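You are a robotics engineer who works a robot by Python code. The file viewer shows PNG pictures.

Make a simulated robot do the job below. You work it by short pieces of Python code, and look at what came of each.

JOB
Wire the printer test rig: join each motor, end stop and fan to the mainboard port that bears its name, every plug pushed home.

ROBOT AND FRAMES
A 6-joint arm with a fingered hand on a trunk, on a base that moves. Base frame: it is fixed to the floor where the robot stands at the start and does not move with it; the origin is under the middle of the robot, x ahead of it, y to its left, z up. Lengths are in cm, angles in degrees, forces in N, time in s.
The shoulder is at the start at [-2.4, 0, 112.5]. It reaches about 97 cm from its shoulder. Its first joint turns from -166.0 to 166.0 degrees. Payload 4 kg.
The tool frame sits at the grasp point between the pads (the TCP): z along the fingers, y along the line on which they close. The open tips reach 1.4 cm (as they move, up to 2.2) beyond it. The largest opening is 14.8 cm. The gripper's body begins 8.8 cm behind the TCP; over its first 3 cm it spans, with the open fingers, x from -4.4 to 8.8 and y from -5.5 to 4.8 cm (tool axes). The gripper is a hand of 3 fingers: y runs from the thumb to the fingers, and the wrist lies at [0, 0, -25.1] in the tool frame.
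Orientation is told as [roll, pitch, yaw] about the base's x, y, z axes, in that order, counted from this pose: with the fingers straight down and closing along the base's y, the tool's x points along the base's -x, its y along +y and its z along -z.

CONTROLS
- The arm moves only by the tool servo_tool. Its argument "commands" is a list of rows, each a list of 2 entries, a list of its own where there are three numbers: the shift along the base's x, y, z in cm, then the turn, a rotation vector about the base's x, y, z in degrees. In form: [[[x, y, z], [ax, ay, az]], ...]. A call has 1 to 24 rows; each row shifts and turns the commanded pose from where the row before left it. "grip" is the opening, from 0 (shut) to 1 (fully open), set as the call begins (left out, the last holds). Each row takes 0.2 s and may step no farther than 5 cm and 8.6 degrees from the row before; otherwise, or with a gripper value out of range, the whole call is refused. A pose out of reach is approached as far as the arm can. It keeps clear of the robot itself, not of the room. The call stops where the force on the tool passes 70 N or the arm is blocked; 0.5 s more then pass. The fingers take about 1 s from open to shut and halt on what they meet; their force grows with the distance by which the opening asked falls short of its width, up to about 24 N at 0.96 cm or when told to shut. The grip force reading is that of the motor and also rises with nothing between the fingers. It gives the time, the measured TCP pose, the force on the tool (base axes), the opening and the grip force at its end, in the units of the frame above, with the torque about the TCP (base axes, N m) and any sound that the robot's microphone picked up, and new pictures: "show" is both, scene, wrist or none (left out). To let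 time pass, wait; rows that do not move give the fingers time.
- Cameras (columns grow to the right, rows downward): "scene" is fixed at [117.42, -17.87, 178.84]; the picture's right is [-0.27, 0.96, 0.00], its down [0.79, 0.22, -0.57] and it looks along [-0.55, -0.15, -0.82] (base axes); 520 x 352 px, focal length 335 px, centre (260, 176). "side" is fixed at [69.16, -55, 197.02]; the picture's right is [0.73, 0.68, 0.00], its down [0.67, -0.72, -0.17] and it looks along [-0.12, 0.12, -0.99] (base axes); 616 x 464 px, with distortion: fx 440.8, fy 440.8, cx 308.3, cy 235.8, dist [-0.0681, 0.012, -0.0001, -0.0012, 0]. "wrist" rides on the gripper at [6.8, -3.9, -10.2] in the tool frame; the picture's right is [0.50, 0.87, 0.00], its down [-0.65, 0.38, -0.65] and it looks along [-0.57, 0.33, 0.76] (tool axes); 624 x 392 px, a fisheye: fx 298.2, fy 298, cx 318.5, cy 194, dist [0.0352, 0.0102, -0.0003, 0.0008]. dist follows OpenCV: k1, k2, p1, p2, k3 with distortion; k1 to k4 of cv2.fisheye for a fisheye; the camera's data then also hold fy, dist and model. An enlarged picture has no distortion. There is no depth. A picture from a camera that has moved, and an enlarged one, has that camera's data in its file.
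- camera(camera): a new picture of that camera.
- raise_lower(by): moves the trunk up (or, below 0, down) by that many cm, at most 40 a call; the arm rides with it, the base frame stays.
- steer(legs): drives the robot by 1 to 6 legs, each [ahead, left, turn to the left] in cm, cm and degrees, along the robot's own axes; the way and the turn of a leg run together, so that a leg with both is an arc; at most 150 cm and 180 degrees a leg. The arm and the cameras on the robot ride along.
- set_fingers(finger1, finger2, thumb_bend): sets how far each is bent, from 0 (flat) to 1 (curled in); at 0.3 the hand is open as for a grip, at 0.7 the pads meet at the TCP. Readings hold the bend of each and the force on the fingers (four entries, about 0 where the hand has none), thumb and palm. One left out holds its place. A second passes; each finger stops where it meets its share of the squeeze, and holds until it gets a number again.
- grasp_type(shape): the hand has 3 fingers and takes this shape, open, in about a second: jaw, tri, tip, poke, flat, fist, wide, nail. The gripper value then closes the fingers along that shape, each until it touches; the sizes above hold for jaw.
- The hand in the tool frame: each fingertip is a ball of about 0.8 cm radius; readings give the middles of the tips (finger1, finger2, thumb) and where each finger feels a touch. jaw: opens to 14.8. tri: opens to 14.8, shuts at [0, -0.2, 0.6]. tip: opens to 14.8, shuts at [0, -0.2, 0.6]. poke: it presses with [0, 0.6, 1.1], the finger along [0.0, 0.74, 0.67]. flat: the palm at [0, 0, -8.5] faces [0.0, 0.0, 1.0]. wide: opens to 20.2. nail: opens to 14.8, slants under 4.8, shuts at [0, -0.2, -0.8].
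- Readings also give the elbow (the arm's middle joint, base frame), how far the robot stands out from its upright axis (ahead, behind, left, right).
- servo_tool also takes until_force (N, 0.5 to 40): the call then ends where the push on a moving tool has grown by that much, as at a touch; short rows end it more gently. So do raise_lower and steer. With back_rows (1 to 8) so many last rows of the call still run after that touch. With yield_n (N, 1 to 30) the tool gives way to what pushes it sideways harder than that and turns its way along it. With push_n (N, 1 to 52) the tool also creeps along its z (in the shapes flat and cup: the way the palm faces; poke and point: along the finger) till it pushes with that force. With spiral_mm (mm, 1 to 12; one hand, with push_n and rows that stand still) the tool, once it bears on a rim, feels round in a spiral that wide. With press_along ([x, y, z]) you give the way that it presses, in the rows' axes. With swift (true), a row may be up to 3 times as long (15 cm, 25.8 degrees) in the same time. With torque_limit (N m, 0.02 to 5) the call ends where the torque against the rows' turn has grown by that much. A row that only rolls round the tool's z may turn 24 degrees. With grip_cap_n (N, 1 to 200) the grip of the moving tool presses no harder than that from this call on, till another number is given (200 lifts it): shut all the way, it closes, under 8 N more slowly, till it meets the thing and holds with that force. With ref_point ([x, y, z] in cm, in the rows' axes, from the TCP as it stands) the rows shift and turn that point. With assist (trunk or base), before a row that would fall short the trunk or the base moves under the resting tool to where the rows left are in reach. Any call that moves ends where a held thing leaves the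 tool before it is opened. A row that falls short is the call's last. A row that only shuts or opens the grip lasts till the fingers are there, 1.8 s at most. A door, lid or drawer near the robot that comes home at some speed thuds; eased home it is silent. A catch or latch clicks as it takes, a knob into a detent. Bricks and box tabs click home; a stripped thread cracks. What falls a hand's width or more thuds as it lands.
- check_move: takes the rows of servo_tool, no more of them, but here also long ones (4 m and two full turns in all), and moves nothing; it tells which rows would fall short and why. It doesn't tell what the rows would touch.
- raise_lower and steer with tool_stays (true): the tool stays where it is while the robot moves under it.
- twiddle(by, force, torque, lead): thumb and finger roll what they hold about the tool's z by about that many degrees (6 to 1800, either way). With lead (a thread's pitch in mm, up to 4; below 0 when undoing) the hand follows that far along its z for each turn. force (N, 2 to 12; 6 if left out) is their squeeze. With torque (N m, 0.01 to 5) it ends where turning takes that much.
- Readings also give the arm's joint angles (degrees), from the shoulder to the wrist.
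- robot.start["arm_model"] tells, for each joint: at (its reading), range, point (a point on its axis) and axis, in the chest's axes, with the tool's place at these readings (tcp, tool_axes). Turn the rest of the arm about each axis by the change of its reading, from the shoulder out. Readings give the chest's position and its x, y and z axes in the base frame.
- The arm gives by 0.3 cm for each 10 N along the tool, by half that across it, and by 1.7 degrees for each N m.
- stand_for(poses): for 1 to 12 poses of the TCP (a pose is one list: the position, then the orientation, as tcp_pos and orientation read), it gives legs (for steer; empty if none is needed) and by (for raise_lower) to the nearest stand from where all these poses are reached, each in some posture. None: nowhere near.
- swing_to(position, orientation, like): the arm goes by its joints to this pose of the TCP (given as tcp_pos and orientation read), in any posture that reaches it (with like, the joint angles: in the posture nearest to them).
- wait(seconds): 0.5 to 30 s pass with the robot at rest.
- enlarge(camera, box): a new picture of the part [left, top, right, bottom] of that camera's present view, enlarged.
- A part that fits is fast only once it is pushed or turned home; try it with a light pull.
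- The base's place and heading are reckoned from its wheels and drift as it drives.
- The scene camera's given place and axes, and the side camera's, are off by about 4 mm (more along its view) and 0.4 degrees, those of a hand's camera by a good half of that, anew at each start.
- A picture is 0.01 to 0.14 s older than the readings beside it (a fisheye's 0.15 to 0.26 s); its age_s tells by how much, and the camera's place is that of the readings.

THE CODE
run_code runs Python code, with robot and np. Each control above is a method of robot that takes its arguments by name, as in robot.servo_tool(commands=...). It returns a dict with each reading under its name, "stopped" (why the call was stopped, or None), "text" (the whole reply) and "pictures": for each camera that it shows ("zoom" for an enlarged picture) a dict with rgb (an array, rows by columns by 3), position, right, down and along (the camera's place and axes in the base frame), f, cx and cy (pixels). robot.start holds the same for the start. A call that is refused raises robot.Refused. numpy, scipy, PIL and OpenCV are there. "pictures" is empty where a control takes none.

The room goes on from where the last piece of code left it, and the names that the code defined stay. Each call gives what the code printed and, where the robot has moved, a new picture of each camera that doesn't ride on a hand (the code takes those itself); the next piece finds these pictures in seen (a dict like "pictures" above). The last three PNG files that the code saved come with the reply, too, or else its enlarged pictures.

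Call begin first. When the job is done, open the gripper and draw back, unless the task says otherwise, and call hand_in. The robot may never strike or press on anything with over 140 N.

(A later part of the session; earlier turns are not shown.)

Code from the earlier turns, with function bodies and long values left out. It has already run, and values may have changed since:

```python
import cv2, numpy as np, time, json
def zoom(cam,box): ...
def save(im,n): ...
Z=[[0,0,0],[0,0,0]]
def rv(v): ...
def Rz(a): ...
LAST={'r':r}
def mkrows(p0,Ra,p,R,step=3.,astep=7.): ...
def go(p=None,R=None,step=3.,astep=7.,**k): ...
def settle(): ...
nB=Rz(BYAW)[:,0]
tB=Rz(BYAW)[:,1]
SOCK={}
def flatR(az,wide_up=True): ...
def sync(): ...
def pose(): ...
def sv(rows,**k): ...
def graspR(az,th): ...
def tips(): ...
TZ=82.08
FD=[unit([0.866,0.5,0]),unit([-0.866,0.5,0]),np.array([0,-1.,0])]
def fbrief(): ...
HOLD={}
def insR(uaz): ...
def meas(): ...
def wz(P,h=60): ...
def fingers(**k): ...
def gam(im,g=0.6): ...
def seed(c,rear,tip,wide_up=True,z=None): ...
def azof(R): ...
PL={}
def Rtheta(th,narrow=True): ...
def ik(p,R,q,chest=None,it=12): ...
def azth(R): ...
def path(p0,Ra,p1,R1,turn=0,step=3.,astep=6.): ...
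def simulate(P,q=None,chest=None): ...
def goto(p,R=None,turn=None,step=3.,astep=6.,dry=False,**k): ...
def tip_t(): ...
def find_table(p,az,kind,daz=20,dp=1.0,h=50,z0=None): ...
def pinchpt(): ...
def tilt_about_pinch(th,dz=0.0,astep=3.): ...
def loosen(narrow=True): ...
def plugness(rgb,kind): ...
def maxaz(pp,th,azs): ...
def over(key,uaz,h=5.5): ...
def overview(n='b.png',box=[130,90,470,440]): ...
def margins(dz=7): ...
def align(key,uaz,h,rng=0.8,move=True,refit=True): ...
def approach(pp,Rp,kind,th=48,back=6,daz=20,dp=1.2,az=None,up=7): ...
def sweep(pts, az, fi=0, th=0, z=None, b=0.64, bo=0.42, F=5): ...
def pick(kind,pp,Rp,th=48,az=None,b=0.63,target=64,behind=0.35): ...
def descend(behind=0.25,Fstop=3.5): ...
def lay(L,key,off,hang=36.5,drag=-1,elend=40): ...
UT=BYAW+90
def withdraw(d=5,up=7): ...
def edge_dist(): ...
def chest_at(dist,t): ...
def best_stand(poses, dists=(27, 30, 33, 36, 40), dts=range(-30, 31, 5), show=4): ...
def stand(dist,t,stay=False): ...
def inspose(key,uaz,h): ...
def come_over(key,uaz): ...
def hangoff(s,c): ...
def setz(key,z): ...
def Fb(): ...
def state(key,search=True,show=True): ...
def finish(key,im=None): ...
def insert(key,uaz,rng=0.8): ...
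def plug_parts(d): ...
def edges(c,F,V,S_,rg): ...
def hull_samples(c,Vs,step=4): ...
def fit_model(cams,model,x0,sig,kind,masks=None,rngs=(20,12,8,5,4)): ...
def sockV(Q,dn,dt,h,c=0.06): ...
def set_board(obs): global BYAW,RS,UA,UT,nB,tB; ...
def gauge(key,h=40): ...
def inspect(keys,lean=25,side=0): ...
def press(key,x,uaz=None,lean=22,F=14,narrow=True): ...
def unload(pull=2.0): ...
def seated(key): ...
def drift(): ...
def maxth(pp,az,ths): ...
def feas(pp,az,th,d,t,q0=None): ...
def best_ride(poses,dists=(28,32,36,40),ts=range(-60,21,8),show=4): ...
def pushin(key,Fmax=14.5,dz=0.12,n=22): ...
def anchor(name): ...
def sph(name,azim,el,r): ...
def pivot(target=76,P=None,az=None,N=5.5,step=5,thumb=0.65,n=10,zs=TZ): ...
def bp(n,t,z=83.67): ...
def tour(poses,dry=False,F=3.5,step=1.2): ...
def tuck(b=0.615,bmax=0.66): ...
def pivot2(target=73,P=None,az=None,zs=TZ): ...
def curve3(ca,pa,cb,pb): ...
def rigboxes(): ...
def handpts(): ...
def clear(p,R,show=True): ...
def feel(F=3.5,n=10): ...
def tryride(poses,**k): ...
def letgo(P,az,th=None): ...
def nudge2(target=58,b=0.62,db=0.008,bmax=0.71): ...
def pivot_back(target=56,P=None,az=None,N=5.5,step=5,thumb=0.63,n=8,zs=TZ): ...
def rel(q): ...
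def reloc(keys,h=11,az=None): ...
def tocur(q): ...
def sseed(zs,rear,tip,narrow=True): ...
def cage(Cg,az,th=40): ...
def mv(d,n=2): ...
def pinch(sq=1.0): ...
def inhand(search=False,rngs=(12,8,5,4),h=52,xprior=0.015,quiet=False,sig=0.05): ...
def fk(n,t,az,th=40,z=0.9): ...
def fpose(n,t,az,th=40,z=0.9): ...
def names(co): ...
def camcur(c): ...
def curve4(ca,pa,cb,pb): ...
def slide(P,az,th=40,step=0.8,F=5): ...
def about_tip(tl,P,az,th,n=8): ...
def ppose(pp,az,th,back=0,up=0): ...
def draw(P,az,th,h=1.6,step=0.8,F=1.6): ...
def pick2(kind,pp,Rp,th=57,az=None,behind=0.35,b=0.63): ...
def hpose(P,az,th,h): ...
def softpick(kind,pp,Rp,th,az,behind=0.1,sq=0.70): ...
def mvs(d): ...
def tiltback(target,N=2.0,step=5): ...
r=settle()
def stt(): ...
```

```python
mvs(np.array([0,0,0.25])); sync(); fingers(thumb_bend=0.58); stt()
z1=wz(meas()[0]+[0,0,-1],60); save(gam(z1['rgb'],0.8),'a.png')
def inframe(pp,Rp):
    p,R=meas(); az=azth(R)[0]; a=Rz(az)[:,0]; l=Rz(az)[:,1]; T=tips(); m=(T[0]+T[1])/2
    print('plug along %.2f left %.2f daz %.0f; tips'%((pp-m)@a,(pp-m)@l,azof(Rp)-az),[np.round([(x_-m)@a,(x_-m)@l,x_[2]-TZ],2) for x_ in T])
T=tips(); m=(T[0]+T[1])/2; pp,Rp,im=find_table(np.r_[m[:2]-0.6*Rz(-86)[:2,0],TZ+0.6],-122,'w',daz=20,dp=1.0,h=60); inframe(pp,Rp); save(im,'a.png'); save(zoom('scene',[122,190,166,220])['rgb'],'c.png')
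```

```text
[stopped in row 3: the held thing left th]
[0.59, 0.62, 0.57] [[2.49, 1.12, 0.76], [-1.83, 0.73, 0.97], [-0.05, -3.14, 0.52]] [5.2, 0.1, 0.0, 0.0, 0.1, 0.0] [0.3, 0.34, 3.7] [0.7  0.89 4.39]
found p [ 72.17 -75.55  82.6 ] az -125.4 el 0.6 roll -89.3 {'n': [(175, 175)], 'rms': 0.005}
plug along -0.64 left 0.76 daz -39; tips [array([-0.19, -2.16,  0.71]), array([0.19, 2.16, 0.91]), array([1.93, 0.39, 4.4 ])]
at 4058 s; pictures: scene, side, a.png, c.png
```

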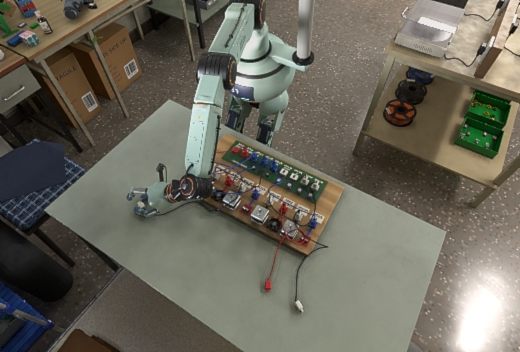

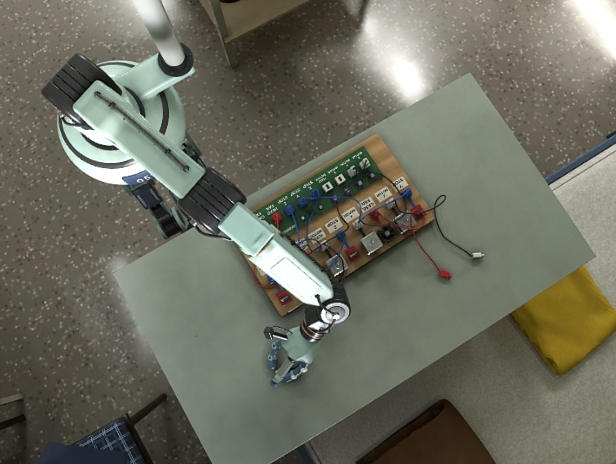

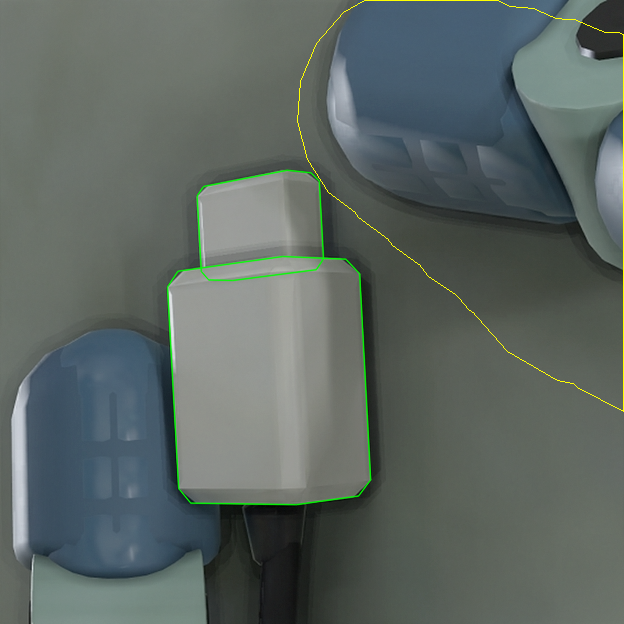

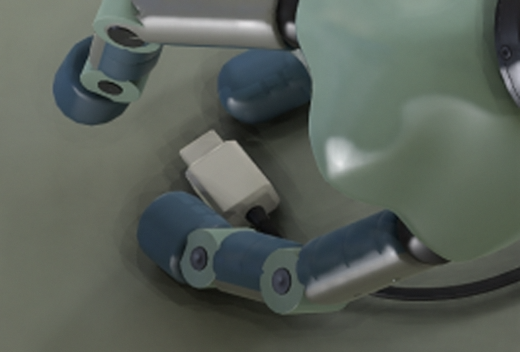

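```python
print(rel(pp))
for d_,t_ in ((None,None),(27.4,-45),(27.4,-38),(27.4,-32)):
    ch=None if d_ is None else chest_at(d_,t_); out=[]
    for az_ in (-90,-95,-100,-105,-110):
        for th_ in (50,55):
            q,e=ik(*ppose(pp,az_,th_),np.array(LAST['r']['joint angles'],float),ch) if ch is not None else ik(*ppose(pp,az_,th_),np.array(LAST['r']['joint angles'],float),None)
            out.append('%d/%d:%s'%(az_,th_,('%.0f'%q[3]) if e<0.005 else 'x'))
    print(d_,t_,' '.join(out))
```

```text
[ 21.  -31.9]
None None -90/50:35 -90/55:32 -95/50:x -95/55:x -100/50:x -100/55:x -105/50:x -105/55:x -110/50:x -110/55:x
27.4 -45 -90/50:48 -90/55:46 -95/50:38 -95/55:35 -100/50:20 -100/55:x -105/50:x -105/55:x -110/50:x -110/55:x
27.4 -38 -90/50:51 -90/55:51 -95/50:42 -95/55:41 -100/50:30 -100/55:27 -105/50:x -105/55:x -110/50:x -110/55:x
27.4 -32 -90/50:51 -90/55:52 -95/50:43 -95/55:43 -100/50:31 -100/55:30 -105/50:x -105/55:x -110/50:x -110/55:x
at 4058 s; pictures: none, as the robot has not moved
```

```python
mvs(np.array([0,0,0.3])); sync(); fingers(finger1=0.6,finger2=0.6); fingers(finger1=0.6,finger2=0.6); stt()
def place_tips(P,az,th,h=0.97):
    R=graspR(az,th); m=pinchpt(); tg=np.array([P[0],P[1],TZ+h])-R@m
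    r=go(tg,R,step=0.4,astep=2)
    if r['stopped']: sync(); r=go(tg,R,step=0.4,astep=2)
    settle()
def refit(h=55):
    global pp,Rp
    pp,Rp,im=find_table(np.r_[pp[:2],TZ+0.6],azof(Rp)+5,'w',daz=20,dp=0.9,h=h); inframe(pp,Rp); return im
ims=[refit()]
place_tips(pp-0.25*Rz(-90)[:,0],-90,55); ims.append(refit())
fingers(finger1=0.622,finger2=0.622); place_tips(tips()[:2].mean(0),-90,55); ims.append(refit())
save(cv2.resize(np.hstack(ims),None,fx=0.7,fy=0.7,interpolation=cv2.INTER_AREA),'a.png'); stt()
```

```text
[0.6, 0.6, 0.57] [[2.28, 1.29, 0.61], [-2.37, 1.34, 0.59], [-0.05, -3.14, 0.52]] [0.1, 0.1, 0.0, 0.0, 0.0, 0.1] [0.07, -0.14, 0.25] [0.65 0.61 4.41]
found p [ 72.6  -74.73  82.5 ] az -123.9 el 0.2 roll 89.8 {'n': [(176, 176)], 'rms': 0.008}
plug along -1.06 left 0.71 daz -38; tips [array([ 0.02, -2.33,  0.7 ]), array([-0.02,  2.33,  0.67]), array([2.37, 0.  , 4.46])]
found p [ 72.5  -74.77  82.59] az -124.2 el 0.8 roll 89.5 {'n': [(139, 176)], 'rms': 0.006}
plug along 0.41 left 0.07 daz -34; tips [array([ 0.02, -2.32,  1.19]), array([-0.02,  2.32,  1.14]), array([2.49, 0.02, 4.86])]
found p [ 72.36 -74.64  82.6 ] az -125.8 el 0.1 roll 89.2 {'n': [(124, 176)], 'rms': 0.005}
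plug along 0.31 left -0.03 daz -36; tips [array([ 0.06, -2.02,  1.21]), array([-0.06,  2.02,  1.04]), array([2.37, 0.07, 4.64])]
[0.62, 0.62, 0.57] [[2.04, 1.0, 0.6], [-2.01, 1.2, 0.59], [-0.05, -3.14, 0.52]] [0.0, 0.1, 0.0, 0.1, 0.0, 0.1] [-0.33, 0.24, -0.2] [1.23 1.06 4.66]
at 4066 s; pictures: scene, side, a.png
```

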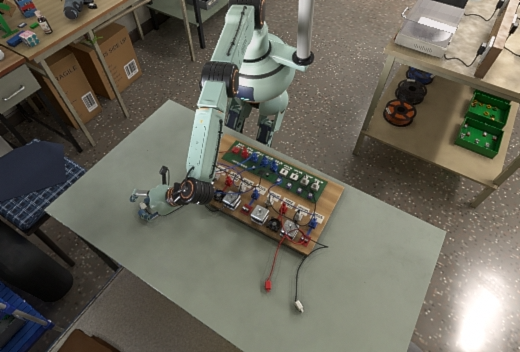

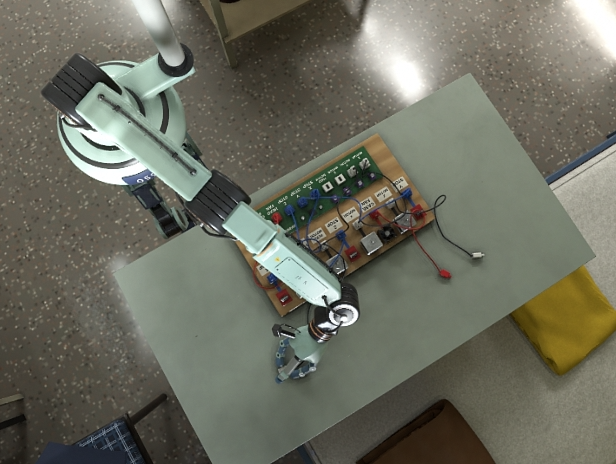

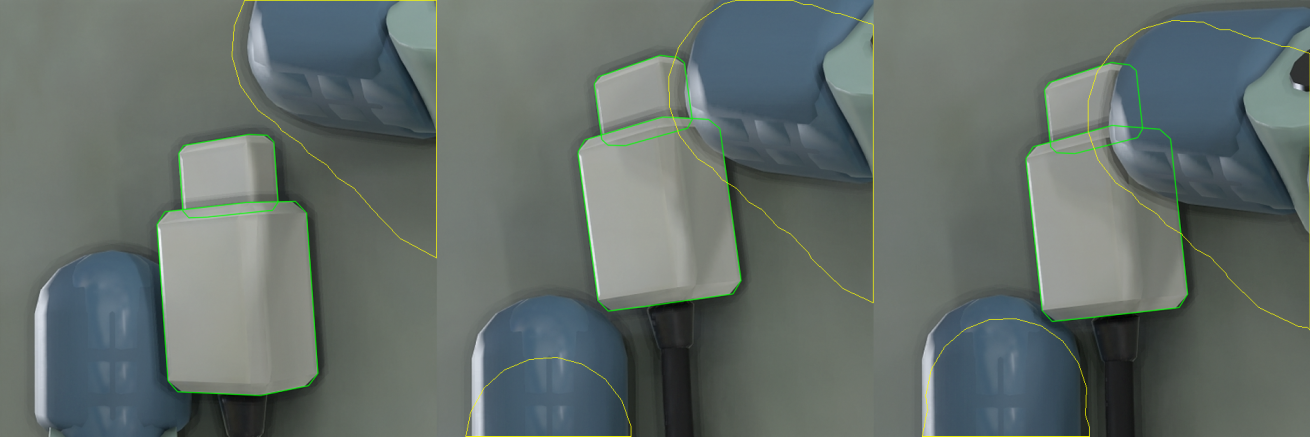

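```python
fingers(finger1=0.59,finger2=0.59); go(pose()[0]+[0,0,4.5],step=0.8); stand(27.3,-36,True); sync()
goto(*ppose(pp,-97,52,5.5,0.5),until_force=3,step=1.0); settle(); pp,Rp,im=find_table(np.r_[pp[:2],TZ+0.6],azof(Rp),'w',daz=15,dp=1.3,h=60); print(rel(pp)); save(im,'a.png'); ok=None
for az_,th_ in ((-104,54),(-102,54),(-100,54),(-98,54),(-96,54)):
    p,R=pose(); P=path(p,R,*ppose(pp,az_,th_,2.2,0.8))+path(*ppose(pp,az_,th_,2.2,0.8),*ppose(pp,az_,th_)); q,m,j,e=simulate(P); print(az_,th_,q.round(0),round(m),round(e,3),clear(*ppose(pp,az_,th_),show=False))
```

```text
base [9.58, -39.99, -18.7] None
stand [ 27.4 -35.8]
found p [ 72.33 -74.76  82.57] az -125.6 el -0.4 roll 89.3 {'n': [(172, 181)], 'rms': 0.006}
[ 20.9 -31.1]
-104 54 [ -6.  90.   0.   8. -55.  82. -76.] 6 0.021 4.6
-102 54 [ -6.  83.   0.  22. -57.  76. -71.] 20 0.0 4.5
-100 54 [ -6.  79.   0.  31. -59.  72. -68.] 29 0.0 4.4
-98 54 [ -6.  77.   0.  37. -61.  69. -66.] 35 0.002 4.4
-96 54 [ -6.  75.   0.  41. -62.  66. -65.] 39 0.001 4.3
at 4075 s; pictures: scene, side, a.png
```

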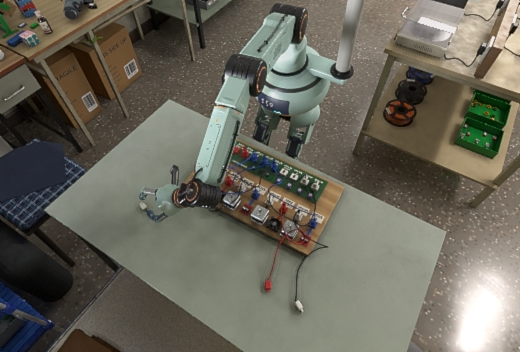

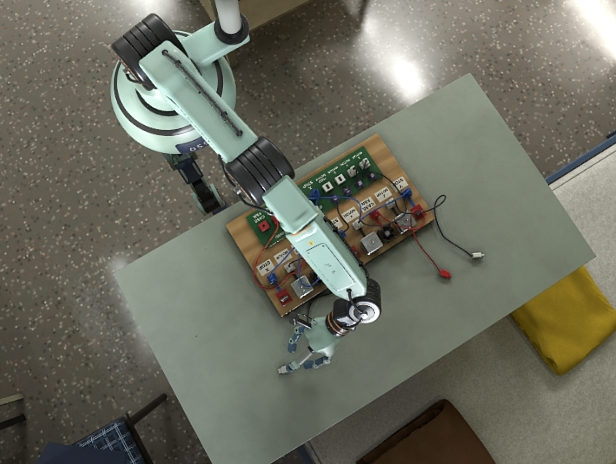

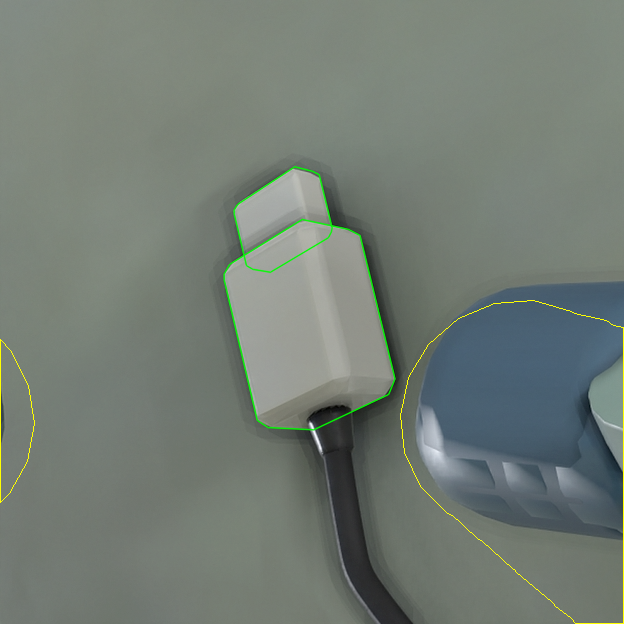

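```python
fingers(finger1=0.605,finger2=0.605,thumb_bend=0.585); a_=Rz(-101)[:,0]; P_=pp-0.3*a_
place_tips(P_-a_*0.5,-101,54,h=2.4); place_tips(P_,-101,54,h=1.0); ims=[refit()]
for b in (0.625,0.642):
    fingers(finger1=b,finger2=b); place_tips(tips()[:2].mean(0),-101,54,h=0.97); ims.append(refit())
save(cv2.resize(np.hstack(ims),None,fx=0.7,fy=0.7,interpolation=cv2.INTER_AREA),'a.png'); stt()
```

```text
found p [ 72.36 -74.76  82.58] az -125.8 el -0.1 roll 89.6 {'n': [(149, 176)], 'rms': 0.008}
plug along 0.31 left 0.10 daz -385; tips [array([ 0.02, -2.35,  1.03]), array([-0.02,  2.35,  0.97]), array([ 2.53, -0.05,  4.46])]
found p [ 72.4  -74.81  82.59] az -126.2 el 0.4 roll 89.5 {'n': [(135, 176)], 'rms': 0.009}
plug along 0.16 left 0.24 daz -385; tips [array([ 0.01, -2.  ,  1.06]), array([-0.01,  2.  ,  1.01]), array([ 2.41, -0.01,  4.4 ])]
found p [ 72.19 -74.73  82.57] az -121.1 el 0.3 roll 87.7 {'n': [(94, 172)], 'rms': 0.007}
plug along -0.01 left 0.12 daz -380; tips [array([-0.04, -1.7 ,  0.96]), array([0.04, 1.7 , 1.05]), array([2.26, 0.03, 4.19])]
[0.64, 0.64, 0.58] [[1.61, 1.05, 0.54], [-1.65, 0.87, 0.64], [0.01, -2.98, 0.6]] [0.1, 0.1, 0.0, 0.1, 0.0, 0.0] [-0.31, -0.27, -0.21] [0.93 1.03 4.16]
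at 4086 s; pictures: scene, side, a.png
```

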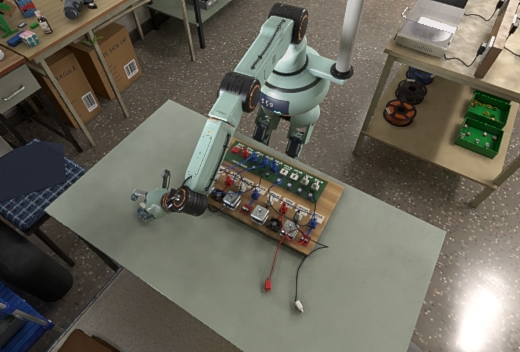

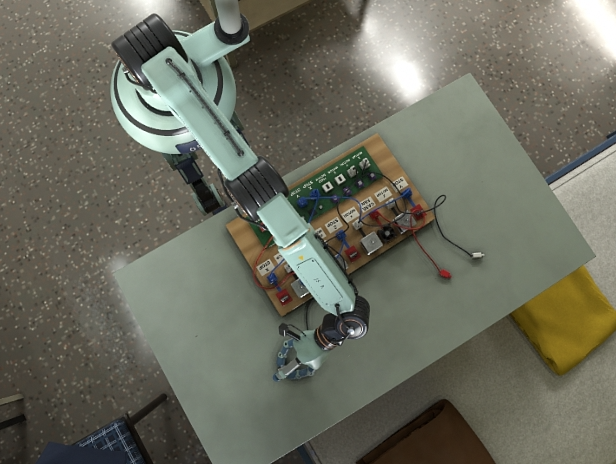

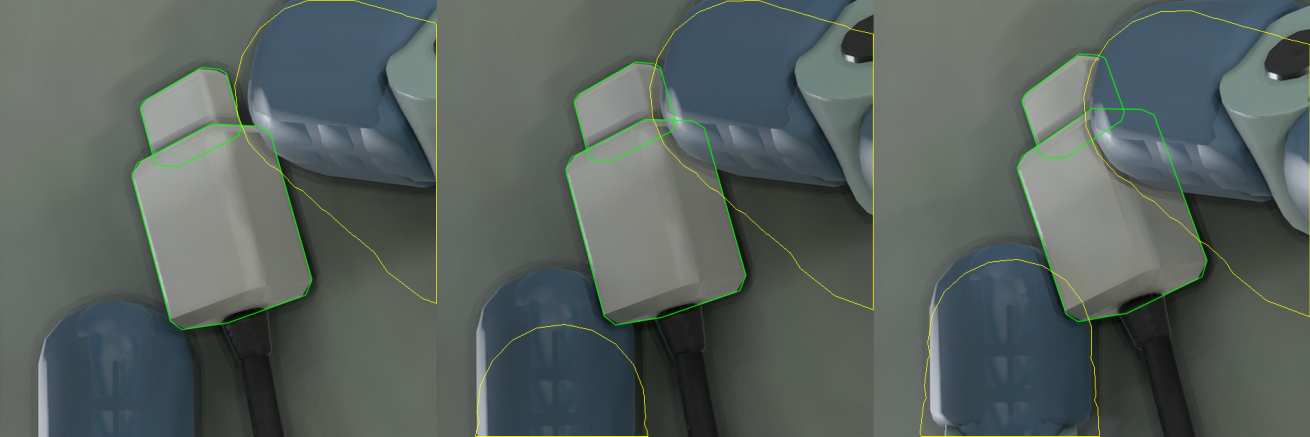

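```python
fingers(finger1=0.636,finger2=0.636); place_tips(tips()[:2].mean(0)-a_*0.42+Rz(-101)[:,1]*0.05,-101,54,h=0.97); im0=refit()
PL.update(kind='w',p=pp,R=flatR(-101,False),th=54); pinch(1.0); sync(); go(pose()[0]+[0,0,1.5],step=0.6); settle(); im=inhand(True); fbrief(); save(np.hstack([im0,im]),'a.png')
```

```text
found p [ 72.13 -74.61  82.62] az -126.7 el 0.6 roll 89.2 {'n': [(118, 176)], 'rms': 0.009}
plug along 0.45 left -0.06 daz -386; tips [array([ 0.  , -1.8 ,  1.05]), array([-0. ,  1.8,  1.1]), array([ 2.4 , -0.  ,  4.32])]
!! [] stopped in row 3: the held thing left the tool; the commanded pose is now the measured one
!! [] stopped in row 3: the held thing left the tool; the commanded pose is now the measured one
!! [] stopped in row 3: the held thing left the tool; the commanded pose is now the measured one
!! [] stopped in row 3: the held thing left the tool; the commanded pose is now the measured one
!! [] stopped in row 2: the held thing left the tool; the commanded pose is now the measured one
!! [] stopped in row 2: the held thing left the tool; the commanded pose is now the measured one
feel 82.92:1.2 82.93:2.3 82.77:-0.3 82.98:2.5 82.99:2.9 82.91:3.1 82.88:3.3 82.94:1.5 82.90:2.2 82.89:3.4 82.98:4.1 82.86:5.5 [3.5, 2.4] [[2.49, 1.46, 1.06], [-1.86, 1.65, 1.12], None]
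before squeeze [82.83 82.9 ] [-0.94, 0.31, 5.48]
bend [0.73, 0.74, 0.58] tips [[0.57, -0.33, 0.1], [-0.36, -0.44, 0.02], [0.01, -2.98, 0.6]] ff [0.1, 0.1, 0.0, 0.0, 0.1, 0.1] touch None F [-0.4, 0.2, 0.3]
Traceback (most recent call last):
  File "code349", line 2, in <module>
    PL.update(kind='w',p=pp,R=flatR(-101,False),th=54); pinch(1.0); sync(); go(pose()[0]+[0,0,1.5],step=0.6); settle(); im=inhand(True); fbrief(); save(np.hstack([im0,im]),'a.png')
                                                        ~~~~~^^^^^
  File "code227", line 15, in pinch
    if min(LAST['r']['finger forces'][:2])<6: fbrief(); raise Halt('weak pinch')
                                                        ^^^^^^^^^^^^^^^^^^^^^^^^
Halt: weak pinch
at 4105 s; pictures: scene, side, 5510_zoom.png
```

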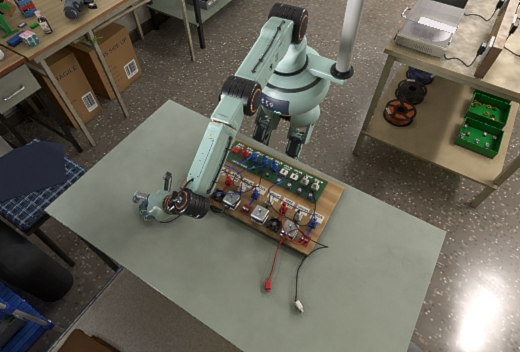

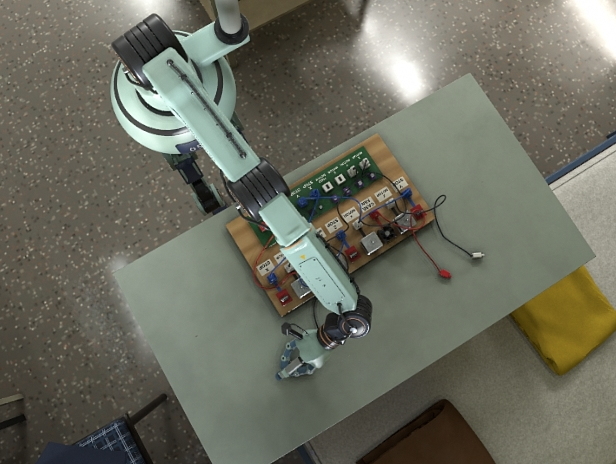

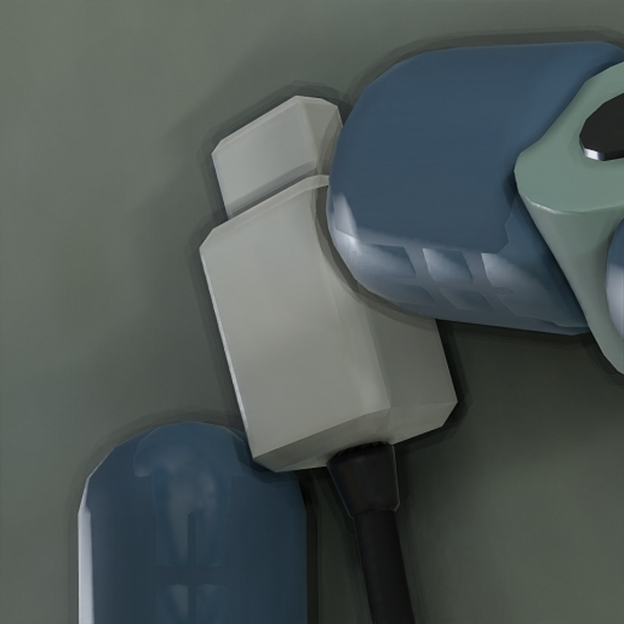

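```python
i0=gam(wz(meas()[0],80)['rgb'],0.8); sync(); go(pose()[0]+[0,0,2.0],step=0.6); fingers(finger1=0.59,finger2=0.59,thumb_bend=0.575); goto(*ppose(pp,-92,48,5.5,1.0),until_force=3,step=1.0); settle()
z1=wz(pp,80); save(np.hstack([i0,gam(z1['rgb'],0.8)]),'a.png'); save(zoom('scene',[120,165,250,260])['rgb'],'c.png')
```

```text
at 4110 s; pictures: scene, side, a.png, c.png
```

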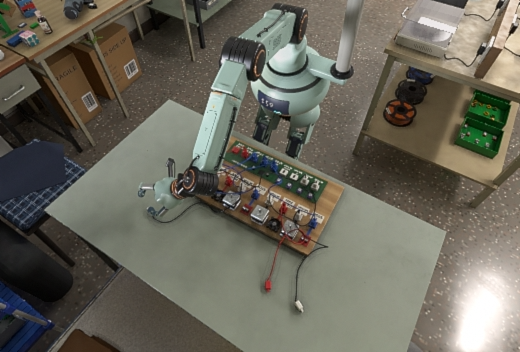

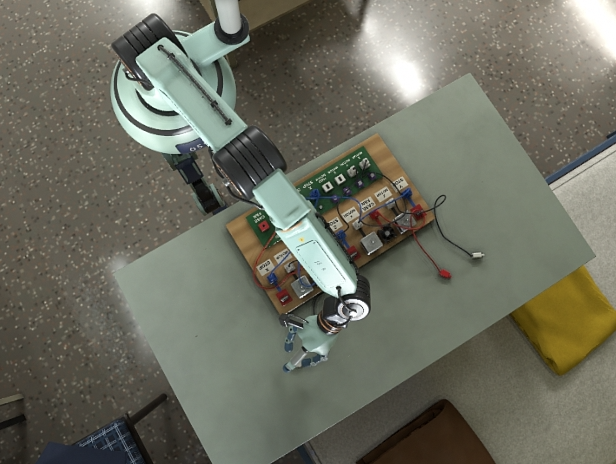

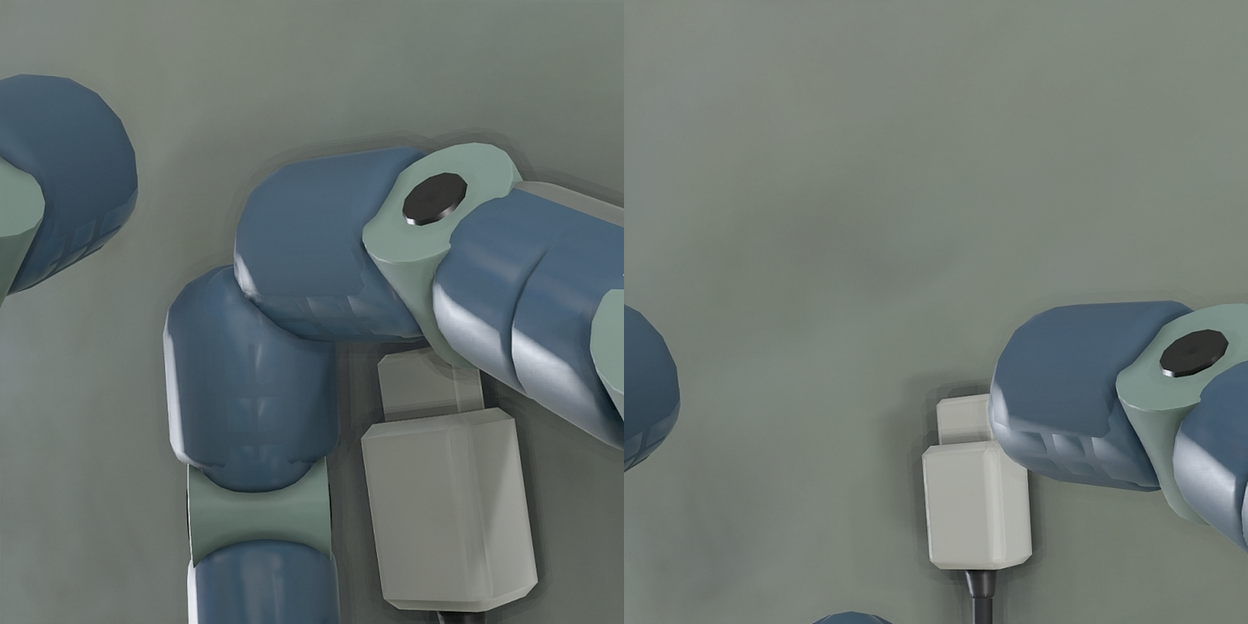

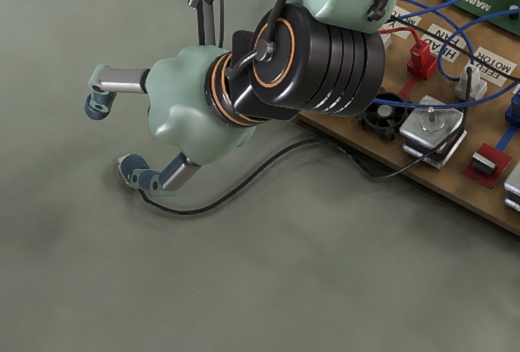

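```python
pp,Rp=seed(z1,(980-624,555),(965-624,402),wide_up=False); pp,Rp,im=find_table(pp,azof(Rp),'w',daz=15,dp=0.8,h=60); print(rel(pp))
for az_,th_ in ((-106,52),(-104,52),(-102,52),(-100,52),(-98,52)):
    p,R=pose(); P=path(p,R,*ppose(pp,az_,th_,0.6,1.8))+path(*ppose(pp,az_,th_,0.6,1.8),*ppose(pp,az_,th_)); q,m,j,e=simulate(P); print(az_,th_,q.round(0),round(m),round(e,3),clear(*ppose(pp,az_,th_),show=False))
    if e<0.005 and m>15: break
AZ=az_; a_=Rz(AZ)[:,0]; fingers(finger1=0.605,finger2=0.605,thumb_bend=0.585); P_=pp-0.45*a_
place_tips(P_-a_*0.5,AZ,52,h=3.0); place_tips(P_,AZ,52,h=1.0); ims=[refit()]
fingers(finger1=0.63,finger2=0.63); place_tips(pp-0.4*a_,AZ,52,h=0.93); ims.append(refit())
fingers(finger1=0.648,finger2=0.648); place_tips(tips()[:2].mean(0),AZ,52,h=0.9); ims.append(refit())
save(cv2.resize(np.hstack(ims),None,fx=0.7,fy=0.7,interpolation=cv2.INTER_AREA),'a.png'); stt()
```

```text
found p [ 73.64 -71.98  82.6 ] az -135.0 el 0.1 roll 87.9 {'n': [(136, 178)], 'rms': 0.004}
[ 21.3 -28. ]
-106 52 [ -8. 100.   0. -13. -51.  92. -84.] -15 0.058 4.9
-104 52 [ -8. 100.   0. -14. -52.  90. -86.] -16 0.03 4.7
-102 52 [ -8.  87.   0.  13. -54.  80. -75.] 11 0.016 4.6
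-100 52 [ -8.  82.   0.  25. -56.  75. -71.] 23 0.002 4.4
found p [ 73.64 -72.    82.53] az -134.9 el -0.0 roll 88.6 {'n': [(143, 176)], 'rms': 0.007}
plug along 0.38 left -0.01 daz -395; tips [array([-0.  , -2.33,  0.98]), array([0.  , 2.33, 0.91]), array([2.67, 0.02, 4.36])]
found p [ 73.41 -72.14  82.53] az -131.0 el 1.0 roll 87.8 {'n': [(121, 176)], 'rms': 0.01}
plug along 0.43 left -0.18 daz -391; tips [array([-0.05, -1.8 ,  1.01]), array([0.05, 1.8 , 0.98]), array([ 2.44, -0.01,  4.19])]
found p [ 73.2  -72.29  82.57] az -124.6 el -0.2 roll 89.7 {'n': [(119, 177)], 'rms': 0.008}
plug along 0.65 left -0.24 daz -385; tips [array([-0.06, -1.69,  0.91]), array([0.06, 1.69, 0.93]), array([2.5 , 0.01, 4.12])]
[0.64, 0.64, 0.58] [[1.69, 1.06, 0.57], [-1.69, 0.93, 0.62], [-0.01, -3.05, 0.6]] [0.1, 0.6, 0.0, 0.0, 0.1, 0.1] [0.18, -0.02, 0.48] [0.9  0.98 4.12]
at 4120 s; pictures: scene, side, a.png
```

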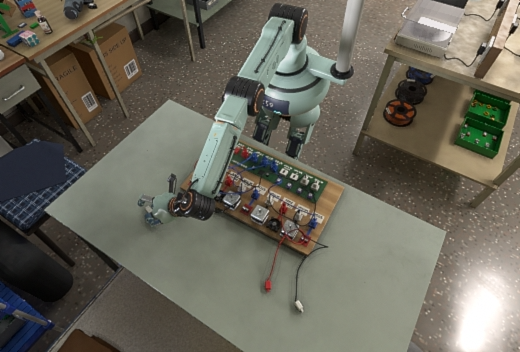

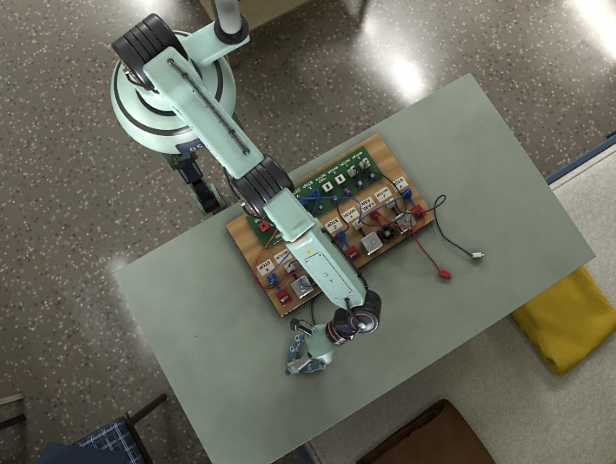

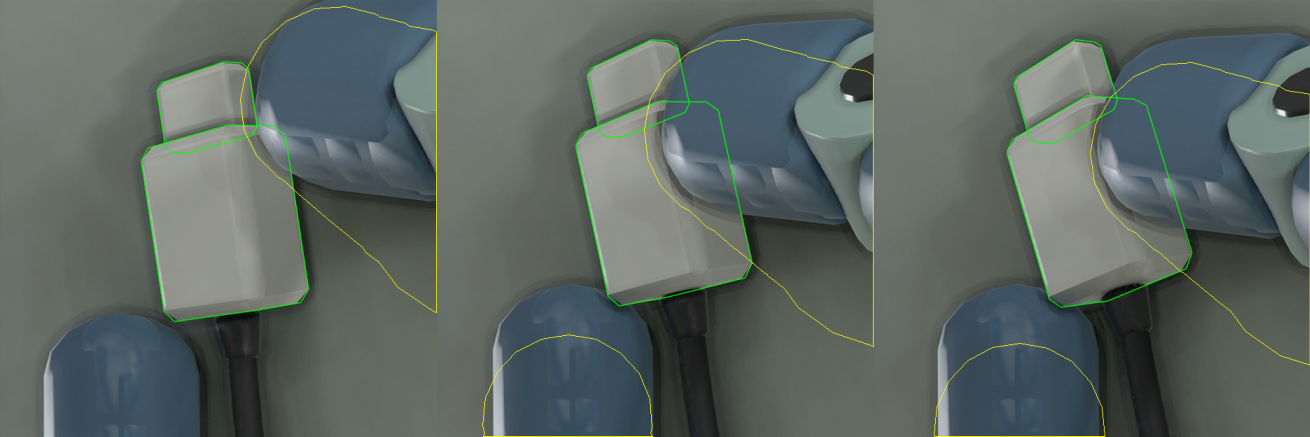

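```python
place_tips(tips()[:2].mean(0)+a_*0.3,AZ,52,h=0.9); ims=[refit()]
for b in (0.66,0.672):
    fingers(finger1=b,finger2=b); place_tips(tips()[:2].mean(0),AZ,52,h=0.86); stt(); ims.append(refit())
save(cv2.resize(np.hstack(ims),None,fx=0.7,fy=0.7,interpolation=cv2.INTER_AREA),'a.png')
```

```text
found p [ 72.99 -72.6   82.57] az -122.8 el -0.6 roll 89.9 {'n': [(115, 175)], 'rms': 0.008}
plug along 0.70 left -0.26 daz -383; tips [array([-0.01, -1.69,  0.86]), array([0.01, 1.69, 0.85]), array([2.55, 0.01, 4.07])]
[0.66, 0.67, 0.58] [[1.47, 0.61, 0.64], [-1.2, 0.62, 0.6], [-0.01, -3.05, 0.6]] [6.8, 7.3, 0.1, 0.1, 0.0, 0.0] [0.24, -0.66, 1.83] [0.94 0.95 3.84]
found p [ 72.97 -72.86  82.63] az -115.5 el 0.6 roll 89.8 {'n': [(76, 171)], 'rms': 0.007}
plug along 0.66 left -0.05 daz -376; tips [array([ 0.02, -1.34,  0.98]), array([-0.02,  1.34,  0.99]), array([2.24, 0.15, 3.89])]
[0.64, 0.67, 0.58] [[1.62, 0.64, 0.72], [-1.18, 0.9, 0.51], [-0.01, -3.05, 0.6]] [7.4, 8.2, 0.0, 0.0, 0.0, 0.0] [0.19, 0.16, 0.96] [0.78 0.71 3.76]
found p [ 72.96 -72.71  82.57] az -95.4 el -0.4 roll 89.0 {'n': [(70, 162)], 'rms': 0.01}
plug along 0.66 left 0.01 daz -355; tips [array([ 0.16, -1.4 ,  0.8 ]), array([-0.16,  1.4 ,  0.73]), array([2.34, 0.23, 3.78])]
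at 4127 s; pictures: scene, side, a.png
```

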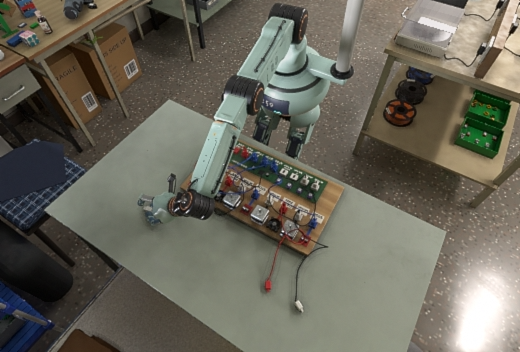

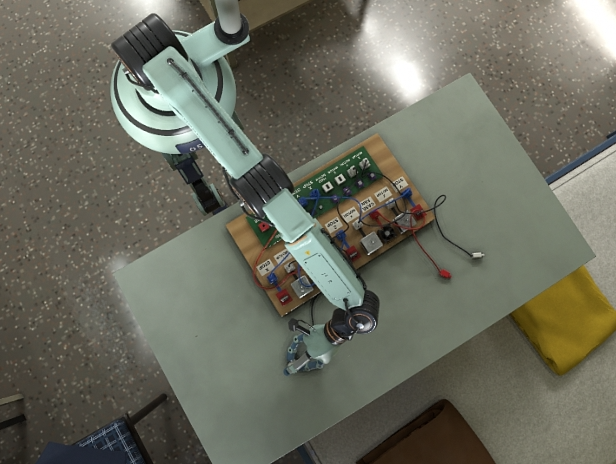

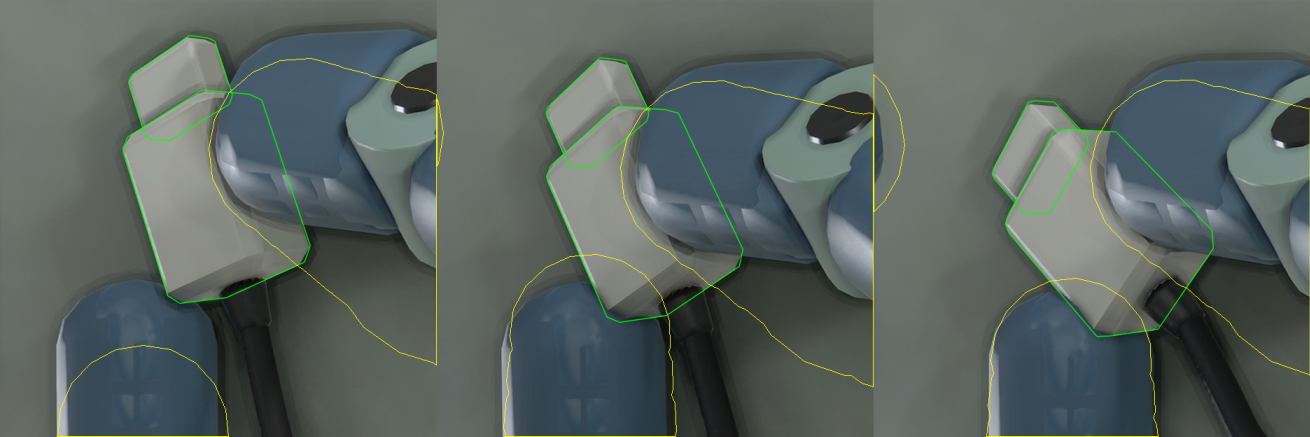

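```python
mvs(np.array([0,0,-0.12])); p,R=meas(); pt=R.T@(pp-p); m0=pinchpt()
fingers(finger1=0.74,finger2=0.74); stt(); fingers(finger1=1,finger2=1); stt(); pt=pt+pinchpt()-m0; pt[0]=pinchpt()[0]; HOLD.update(kind='w',p=pt,R=Rtheta(52,False))
sync(); go(pose()[0]+[0,0,1.5]-nB*0.5,step=0.6); settle(); im=inhand(True); fbrief(); save(im,'a.png')
```

```text
[0.69, 0.69, 0.58] [[1.46, -0.46, 0.51], [-1.01, 0.64, 0.54], [-0.01, -3.05, 0.6]] [8.3, 8.4, 0.0, 0.1, 0.1, 0.0] [-0.08, 0.33, -0.2] [1.67 0.78 3.65]
[0.7, 0.68, 0.58] [[1.29, -0.55, 0.38], [-1.08, 0.48, 0.55], [-0.01, -3.05, 0.6]] [11.0, 11.1, 0.0, 0.0, 0.0, 0.1] [0.22, -0.36, 0.17] [1.82 0.9  3.65]
inhand p [ 0.04 -0.25  1.09] xm 0.09 theta 51.4 ax -14.0 roll 22.8 pinch along -0.62 up 0.22 {'n': [(84, 159)], 'rms': 0.013}
bend [0.7, 0.68, 0.58] tips [[1.29, -0.55, 0.38], [-1.08, 0.48, 0.55], [-0.01, -3.05, 0.6]] ff [11.1, 11.0, 0.0, 0.0, 0.0, 0.0] touch [[0.91, -0.3, 0.37], [-0.69, 0.25, 0.37], None] F [-0.4, 0.0, 0.4]
at 4133 s; pictures: scene, side, a.png
```

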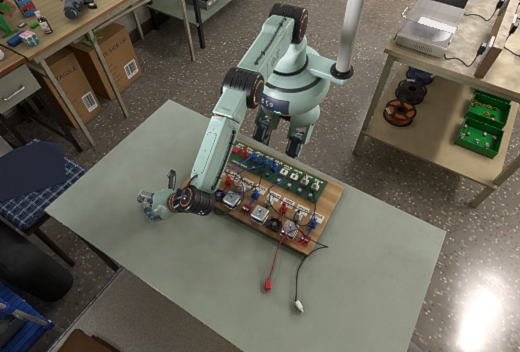

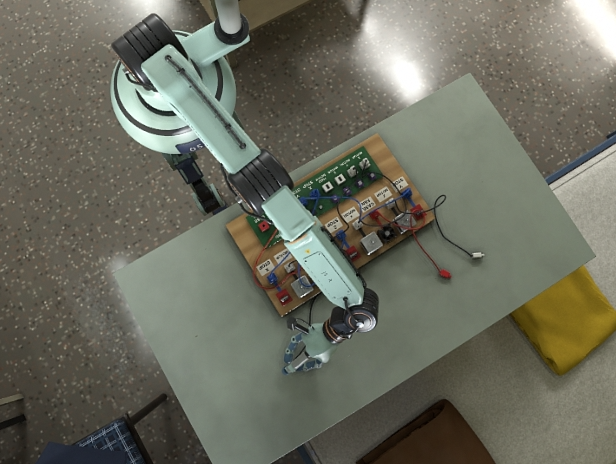

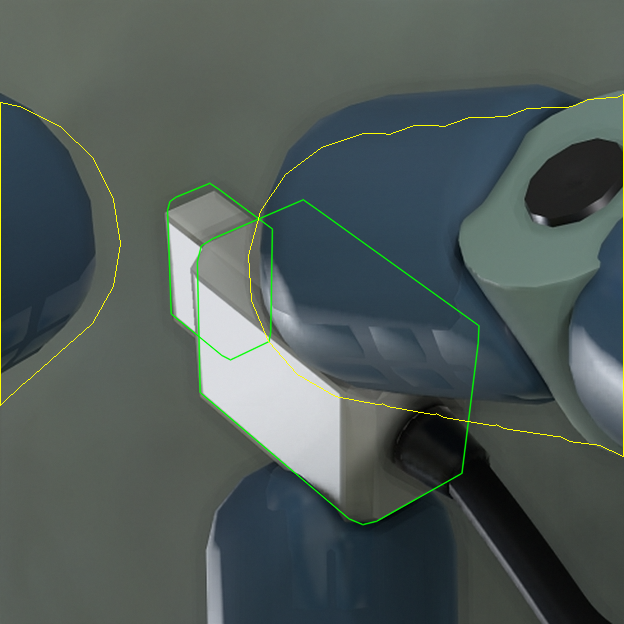

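```python
def hand_spheres(thumb_y=None):
    out=[]; T=np.array(LAST['r']['fingertips'])
    for i in range(3):
        tip=T[i].copy()
        if i==2 and thumb_y is not None: tip[1]=thumb_y
        e=FD[i]; rt=tip@e; sl=np.clip(1.35-0.2*(rt-1.7),0.2,1.6)+np.clip(1.6-rt,0,0.7)*0.8
        dip=tip+e*sl-np.array([0,0,np.sqrt(2.75**2-sl**2)]); s2=np.clip(2.04-0.33*(rt-1.7),0,2.4); pip=dip+e*s2-np.array([0,0,np.sqrt(3.2**2-s2**2)]); base=e*3.8+[0,0,-9]
        out+=[('f%d tip'%i,tip,0.85),('f%d d'%i,(tip+dip)/2,0.95),('f%d dip'%i,dip,1.05),('f%d m'%i,(dip+pip)/2,1.05),('f%d pip'%i,pip,1.15),('f%d p'%i,(pip+base)/2,1.1)]
    return out+[('body',np.array(c,float),r) for c,r in handpts()[8:]]
def room(p,R,thumb_y=-1.85,show=5,skip=()):
    B=[((-19.5,10.5),(-24.8,24.8),83.7,'wood'),((-16.5,-5.5),(-18.5,18.5),84.5,'pcb'),((-60,31),(-52,60),TZ,'table')]+[b for b in rigboxes()[2:] if b[3] not in skip]
    for k in SOCK: n,t=rel(SOCK[k]); B.append(((n-1.1,n+1.1),(t-1.0,t+1.0),SOCK[k][2],'sock'+k))
    out=[]
    for nm,c,r in hand_spheres(thumb_y):
        w=p+R@c; q=w-SOCK['dZS']; n,t=q@nB,q@tB
        for (n0,n1),(t0,t1),zt,name in B: out.append((round(float(np.linalg.norm([max(n0-n,0,n-n1),max(t0-t,0,t-t1),max(w[2]-zt,0)])-r),2),nm,name))
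    out.sort(); print(out[:show]); return out[0][0]
def standpose(P,az,h): R=insR(az); return (np.array([P[0],P[1],TZ+h])-R@tip_t(),R)
room(*inspose('mFM',UT,-0.8),show=8); print(azth(insR(UT)),azth(insR(-112)))
for P_,az_ in ((bp(14,-32),-112),(bp(8,-33),-112),(bp(14,-32),-130)):
    w=standpose(P_,az_,0); room(*w,thumb_y=-2.0,show=3); tour([hpose(bp(18,-30),-105,25,5),standpose(P_,az_,3),w],dry=True)
```

```text
[(-0.18, 'f2 tip', 'sockmFM'), (0.14, 'f2 d', 'sockmZM'), (0.59, 'f2 dip', 'sockmZM'), (0.69, 'f2 pip', 'mYM'), (0.74, 'f2 tip', 'sockmZM'), (0.88, 'f1 tip', 'sockmFM'), (0.98, 'f0 tip', 'sockmFM'), (0.98, 'f2 d', 'sockmFM')]
(np.float64(47.97225457506721), np.float64(-39.505922587367316)) (np.float64(223.78379557116943), np.float64(-39.50592258736732))
[(0.4, 'f2 tip', 'table'), (0.83, 'f2 d', 'table'), (1.26, 'f2 dip', 'table')]
[ 70. -72.  88.] [  0.  62.   0.  47. -28.  65. -82.] 38 6 0.0
[ 65. -74.  88.] [ 26.  68.   0.  42.  43.  80. -98.] 30 5 0.0
[ 65. -74.  85.] [ 26.  71.   0.  40.  43.  79. -98.] 36 3 0.0
[(0.4, 'f2 tip', 'table'), (0.83, 'f2 d', 'table'), (1.26, 'f2 dip', 'table')]
[ 70. -72.  88.] [  0.  62.   0.  47. -28.  65. -82.] 38 6 0.0
[ 59. -73.  88.] [  29.   58.    0.   64.   44.   74. -108.] 41 5 0.0
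[ 59. -73.  85.] [  29.   61.    0.   62.   44.   72. -109.] 43 3 0.0
[(0.4, 'f2 tip', 'table'), (0.83, 'f2 d', 'table'), (1.26, 'f2 dip', 'table')]
[ 70. -72.  88.] [  0.  62.   0.  47. -28.  65. -82.] 38 6 0.0
[ 65. -74.  88.] [ 26.  57.   0.  65.  52.  62. -96.] 32 6 0.0
[ 65. -74.  85.] [ 26.  60.   0.  64.  53.  60. -98.] 55 3 0.0
at 4133 s; pictures: none, as the robot has not moved
```

```python
def pivot3(P,az,target=72,N=5.0,step=5,n=8,thumb=0.625):
    fingers(thumb_bend=thumb); settle(); inhand(True,quiet=True)
    goto(*standpose(P,az,2.5),step=1.0,astep=5,until_force=4); settle(); sv([Z]); inhand(True)
    goto(*standpose(P,az,0.35),step=0.6,until_force=4); settle()
    for i in range(12):
        r=mvs(np.array([0,0,-0.1]))
        if r['mean force'][2]>N-1: break
    p,R=meas(); print('stands: tip z %.2f'%(p+R@tip_t())[2],r['mean force'],r['finger forces'])
    A=Rz(az)[:,0]; Lf=Rz(az)[:,1]; lean=0; side=0
    for i in range(n):
        p,R=pose(); pin=pinchpt(); P0=p+R@pin; Rn=rv(-Lf*(step if lean<5 else 0))@R
        P0=P0+[0,0,np.clip((LAST['r']['mean force'][2]-LAST['r']['finger forces'][4]*0.5-N)*0.03,-0.08,0.08)]+A*np.clip(np.radians(lean+2)*2.3,-0.1,0.25)+Lf*np.clip(np.radians(side)*1.0,-0.1,0.1)
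        r=sv(mkrows(p,R,P0-Rn@pin,Rn,1,2.6)+[Z,Z])
        if r['stopped']: print(r['stopped']); r=settle()
        im=inhand(False,quiet=True); p,R=meas(); a=R@HOLD['R'][:,0]
        pn=pinchpt()-HOLD['p']; at=HOLD['R'][:,0]; lean=np.degrees(a@A); side=np.degrees(a@Lf); k=2 if abs(HOLD['R'][0,1])>abs(HOLD['R'][0,2]) else 1; u=HOLD['R'][:,k]*np.sign(HOLD['R'][:,k]@np.cross([1,0,0],at))
        print('  theta %.1f lean %.1f side %.1f along %.2f up %.2f'%(HOLD['theta'],lean,side,pn@at,pn@u),r['mean force'],r['finger forces'],r['fingertips'][:2],HOLD['q']['n'])
        if HOLD['theta']>=target or abs(lean)>15 or abs(side)>12: break
    go(pose()[0]+[0,0,2.0],step=0.5); settle(); return np.hstack([im,inhand(False)])
tour([hpose(bp(18,-30),-105,25,5),standpose(bp(14,-32),-125,3.5)],F=3); settle(); save(inhand(False),'a.png'); fbrief()
```

```text
inhand p [ 0.02 -0.25  1.1 ] xm 0.09 theta 50.2 ax -16.6 roll 20.9 pinch along -0.65 up 0.27 {'n': [(87, 158)], 'rms': 0.013}
bend [0.7, 0.68, 0.58] tips [[1.24, -0.58, 0.27], [-1.08, 0.48, 0.55], [-0.01, -3.05, 0.6]] ff [11.1, 11.1, 0.1, 0.0, 0.0, 0.0] touch [[0.96, -0.32, 0.41], [-0.7, 0.2, 0.43], None] F [0.1, -0.1, 0.9]
at 4140 s; pictures: scene, side, a.png
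```

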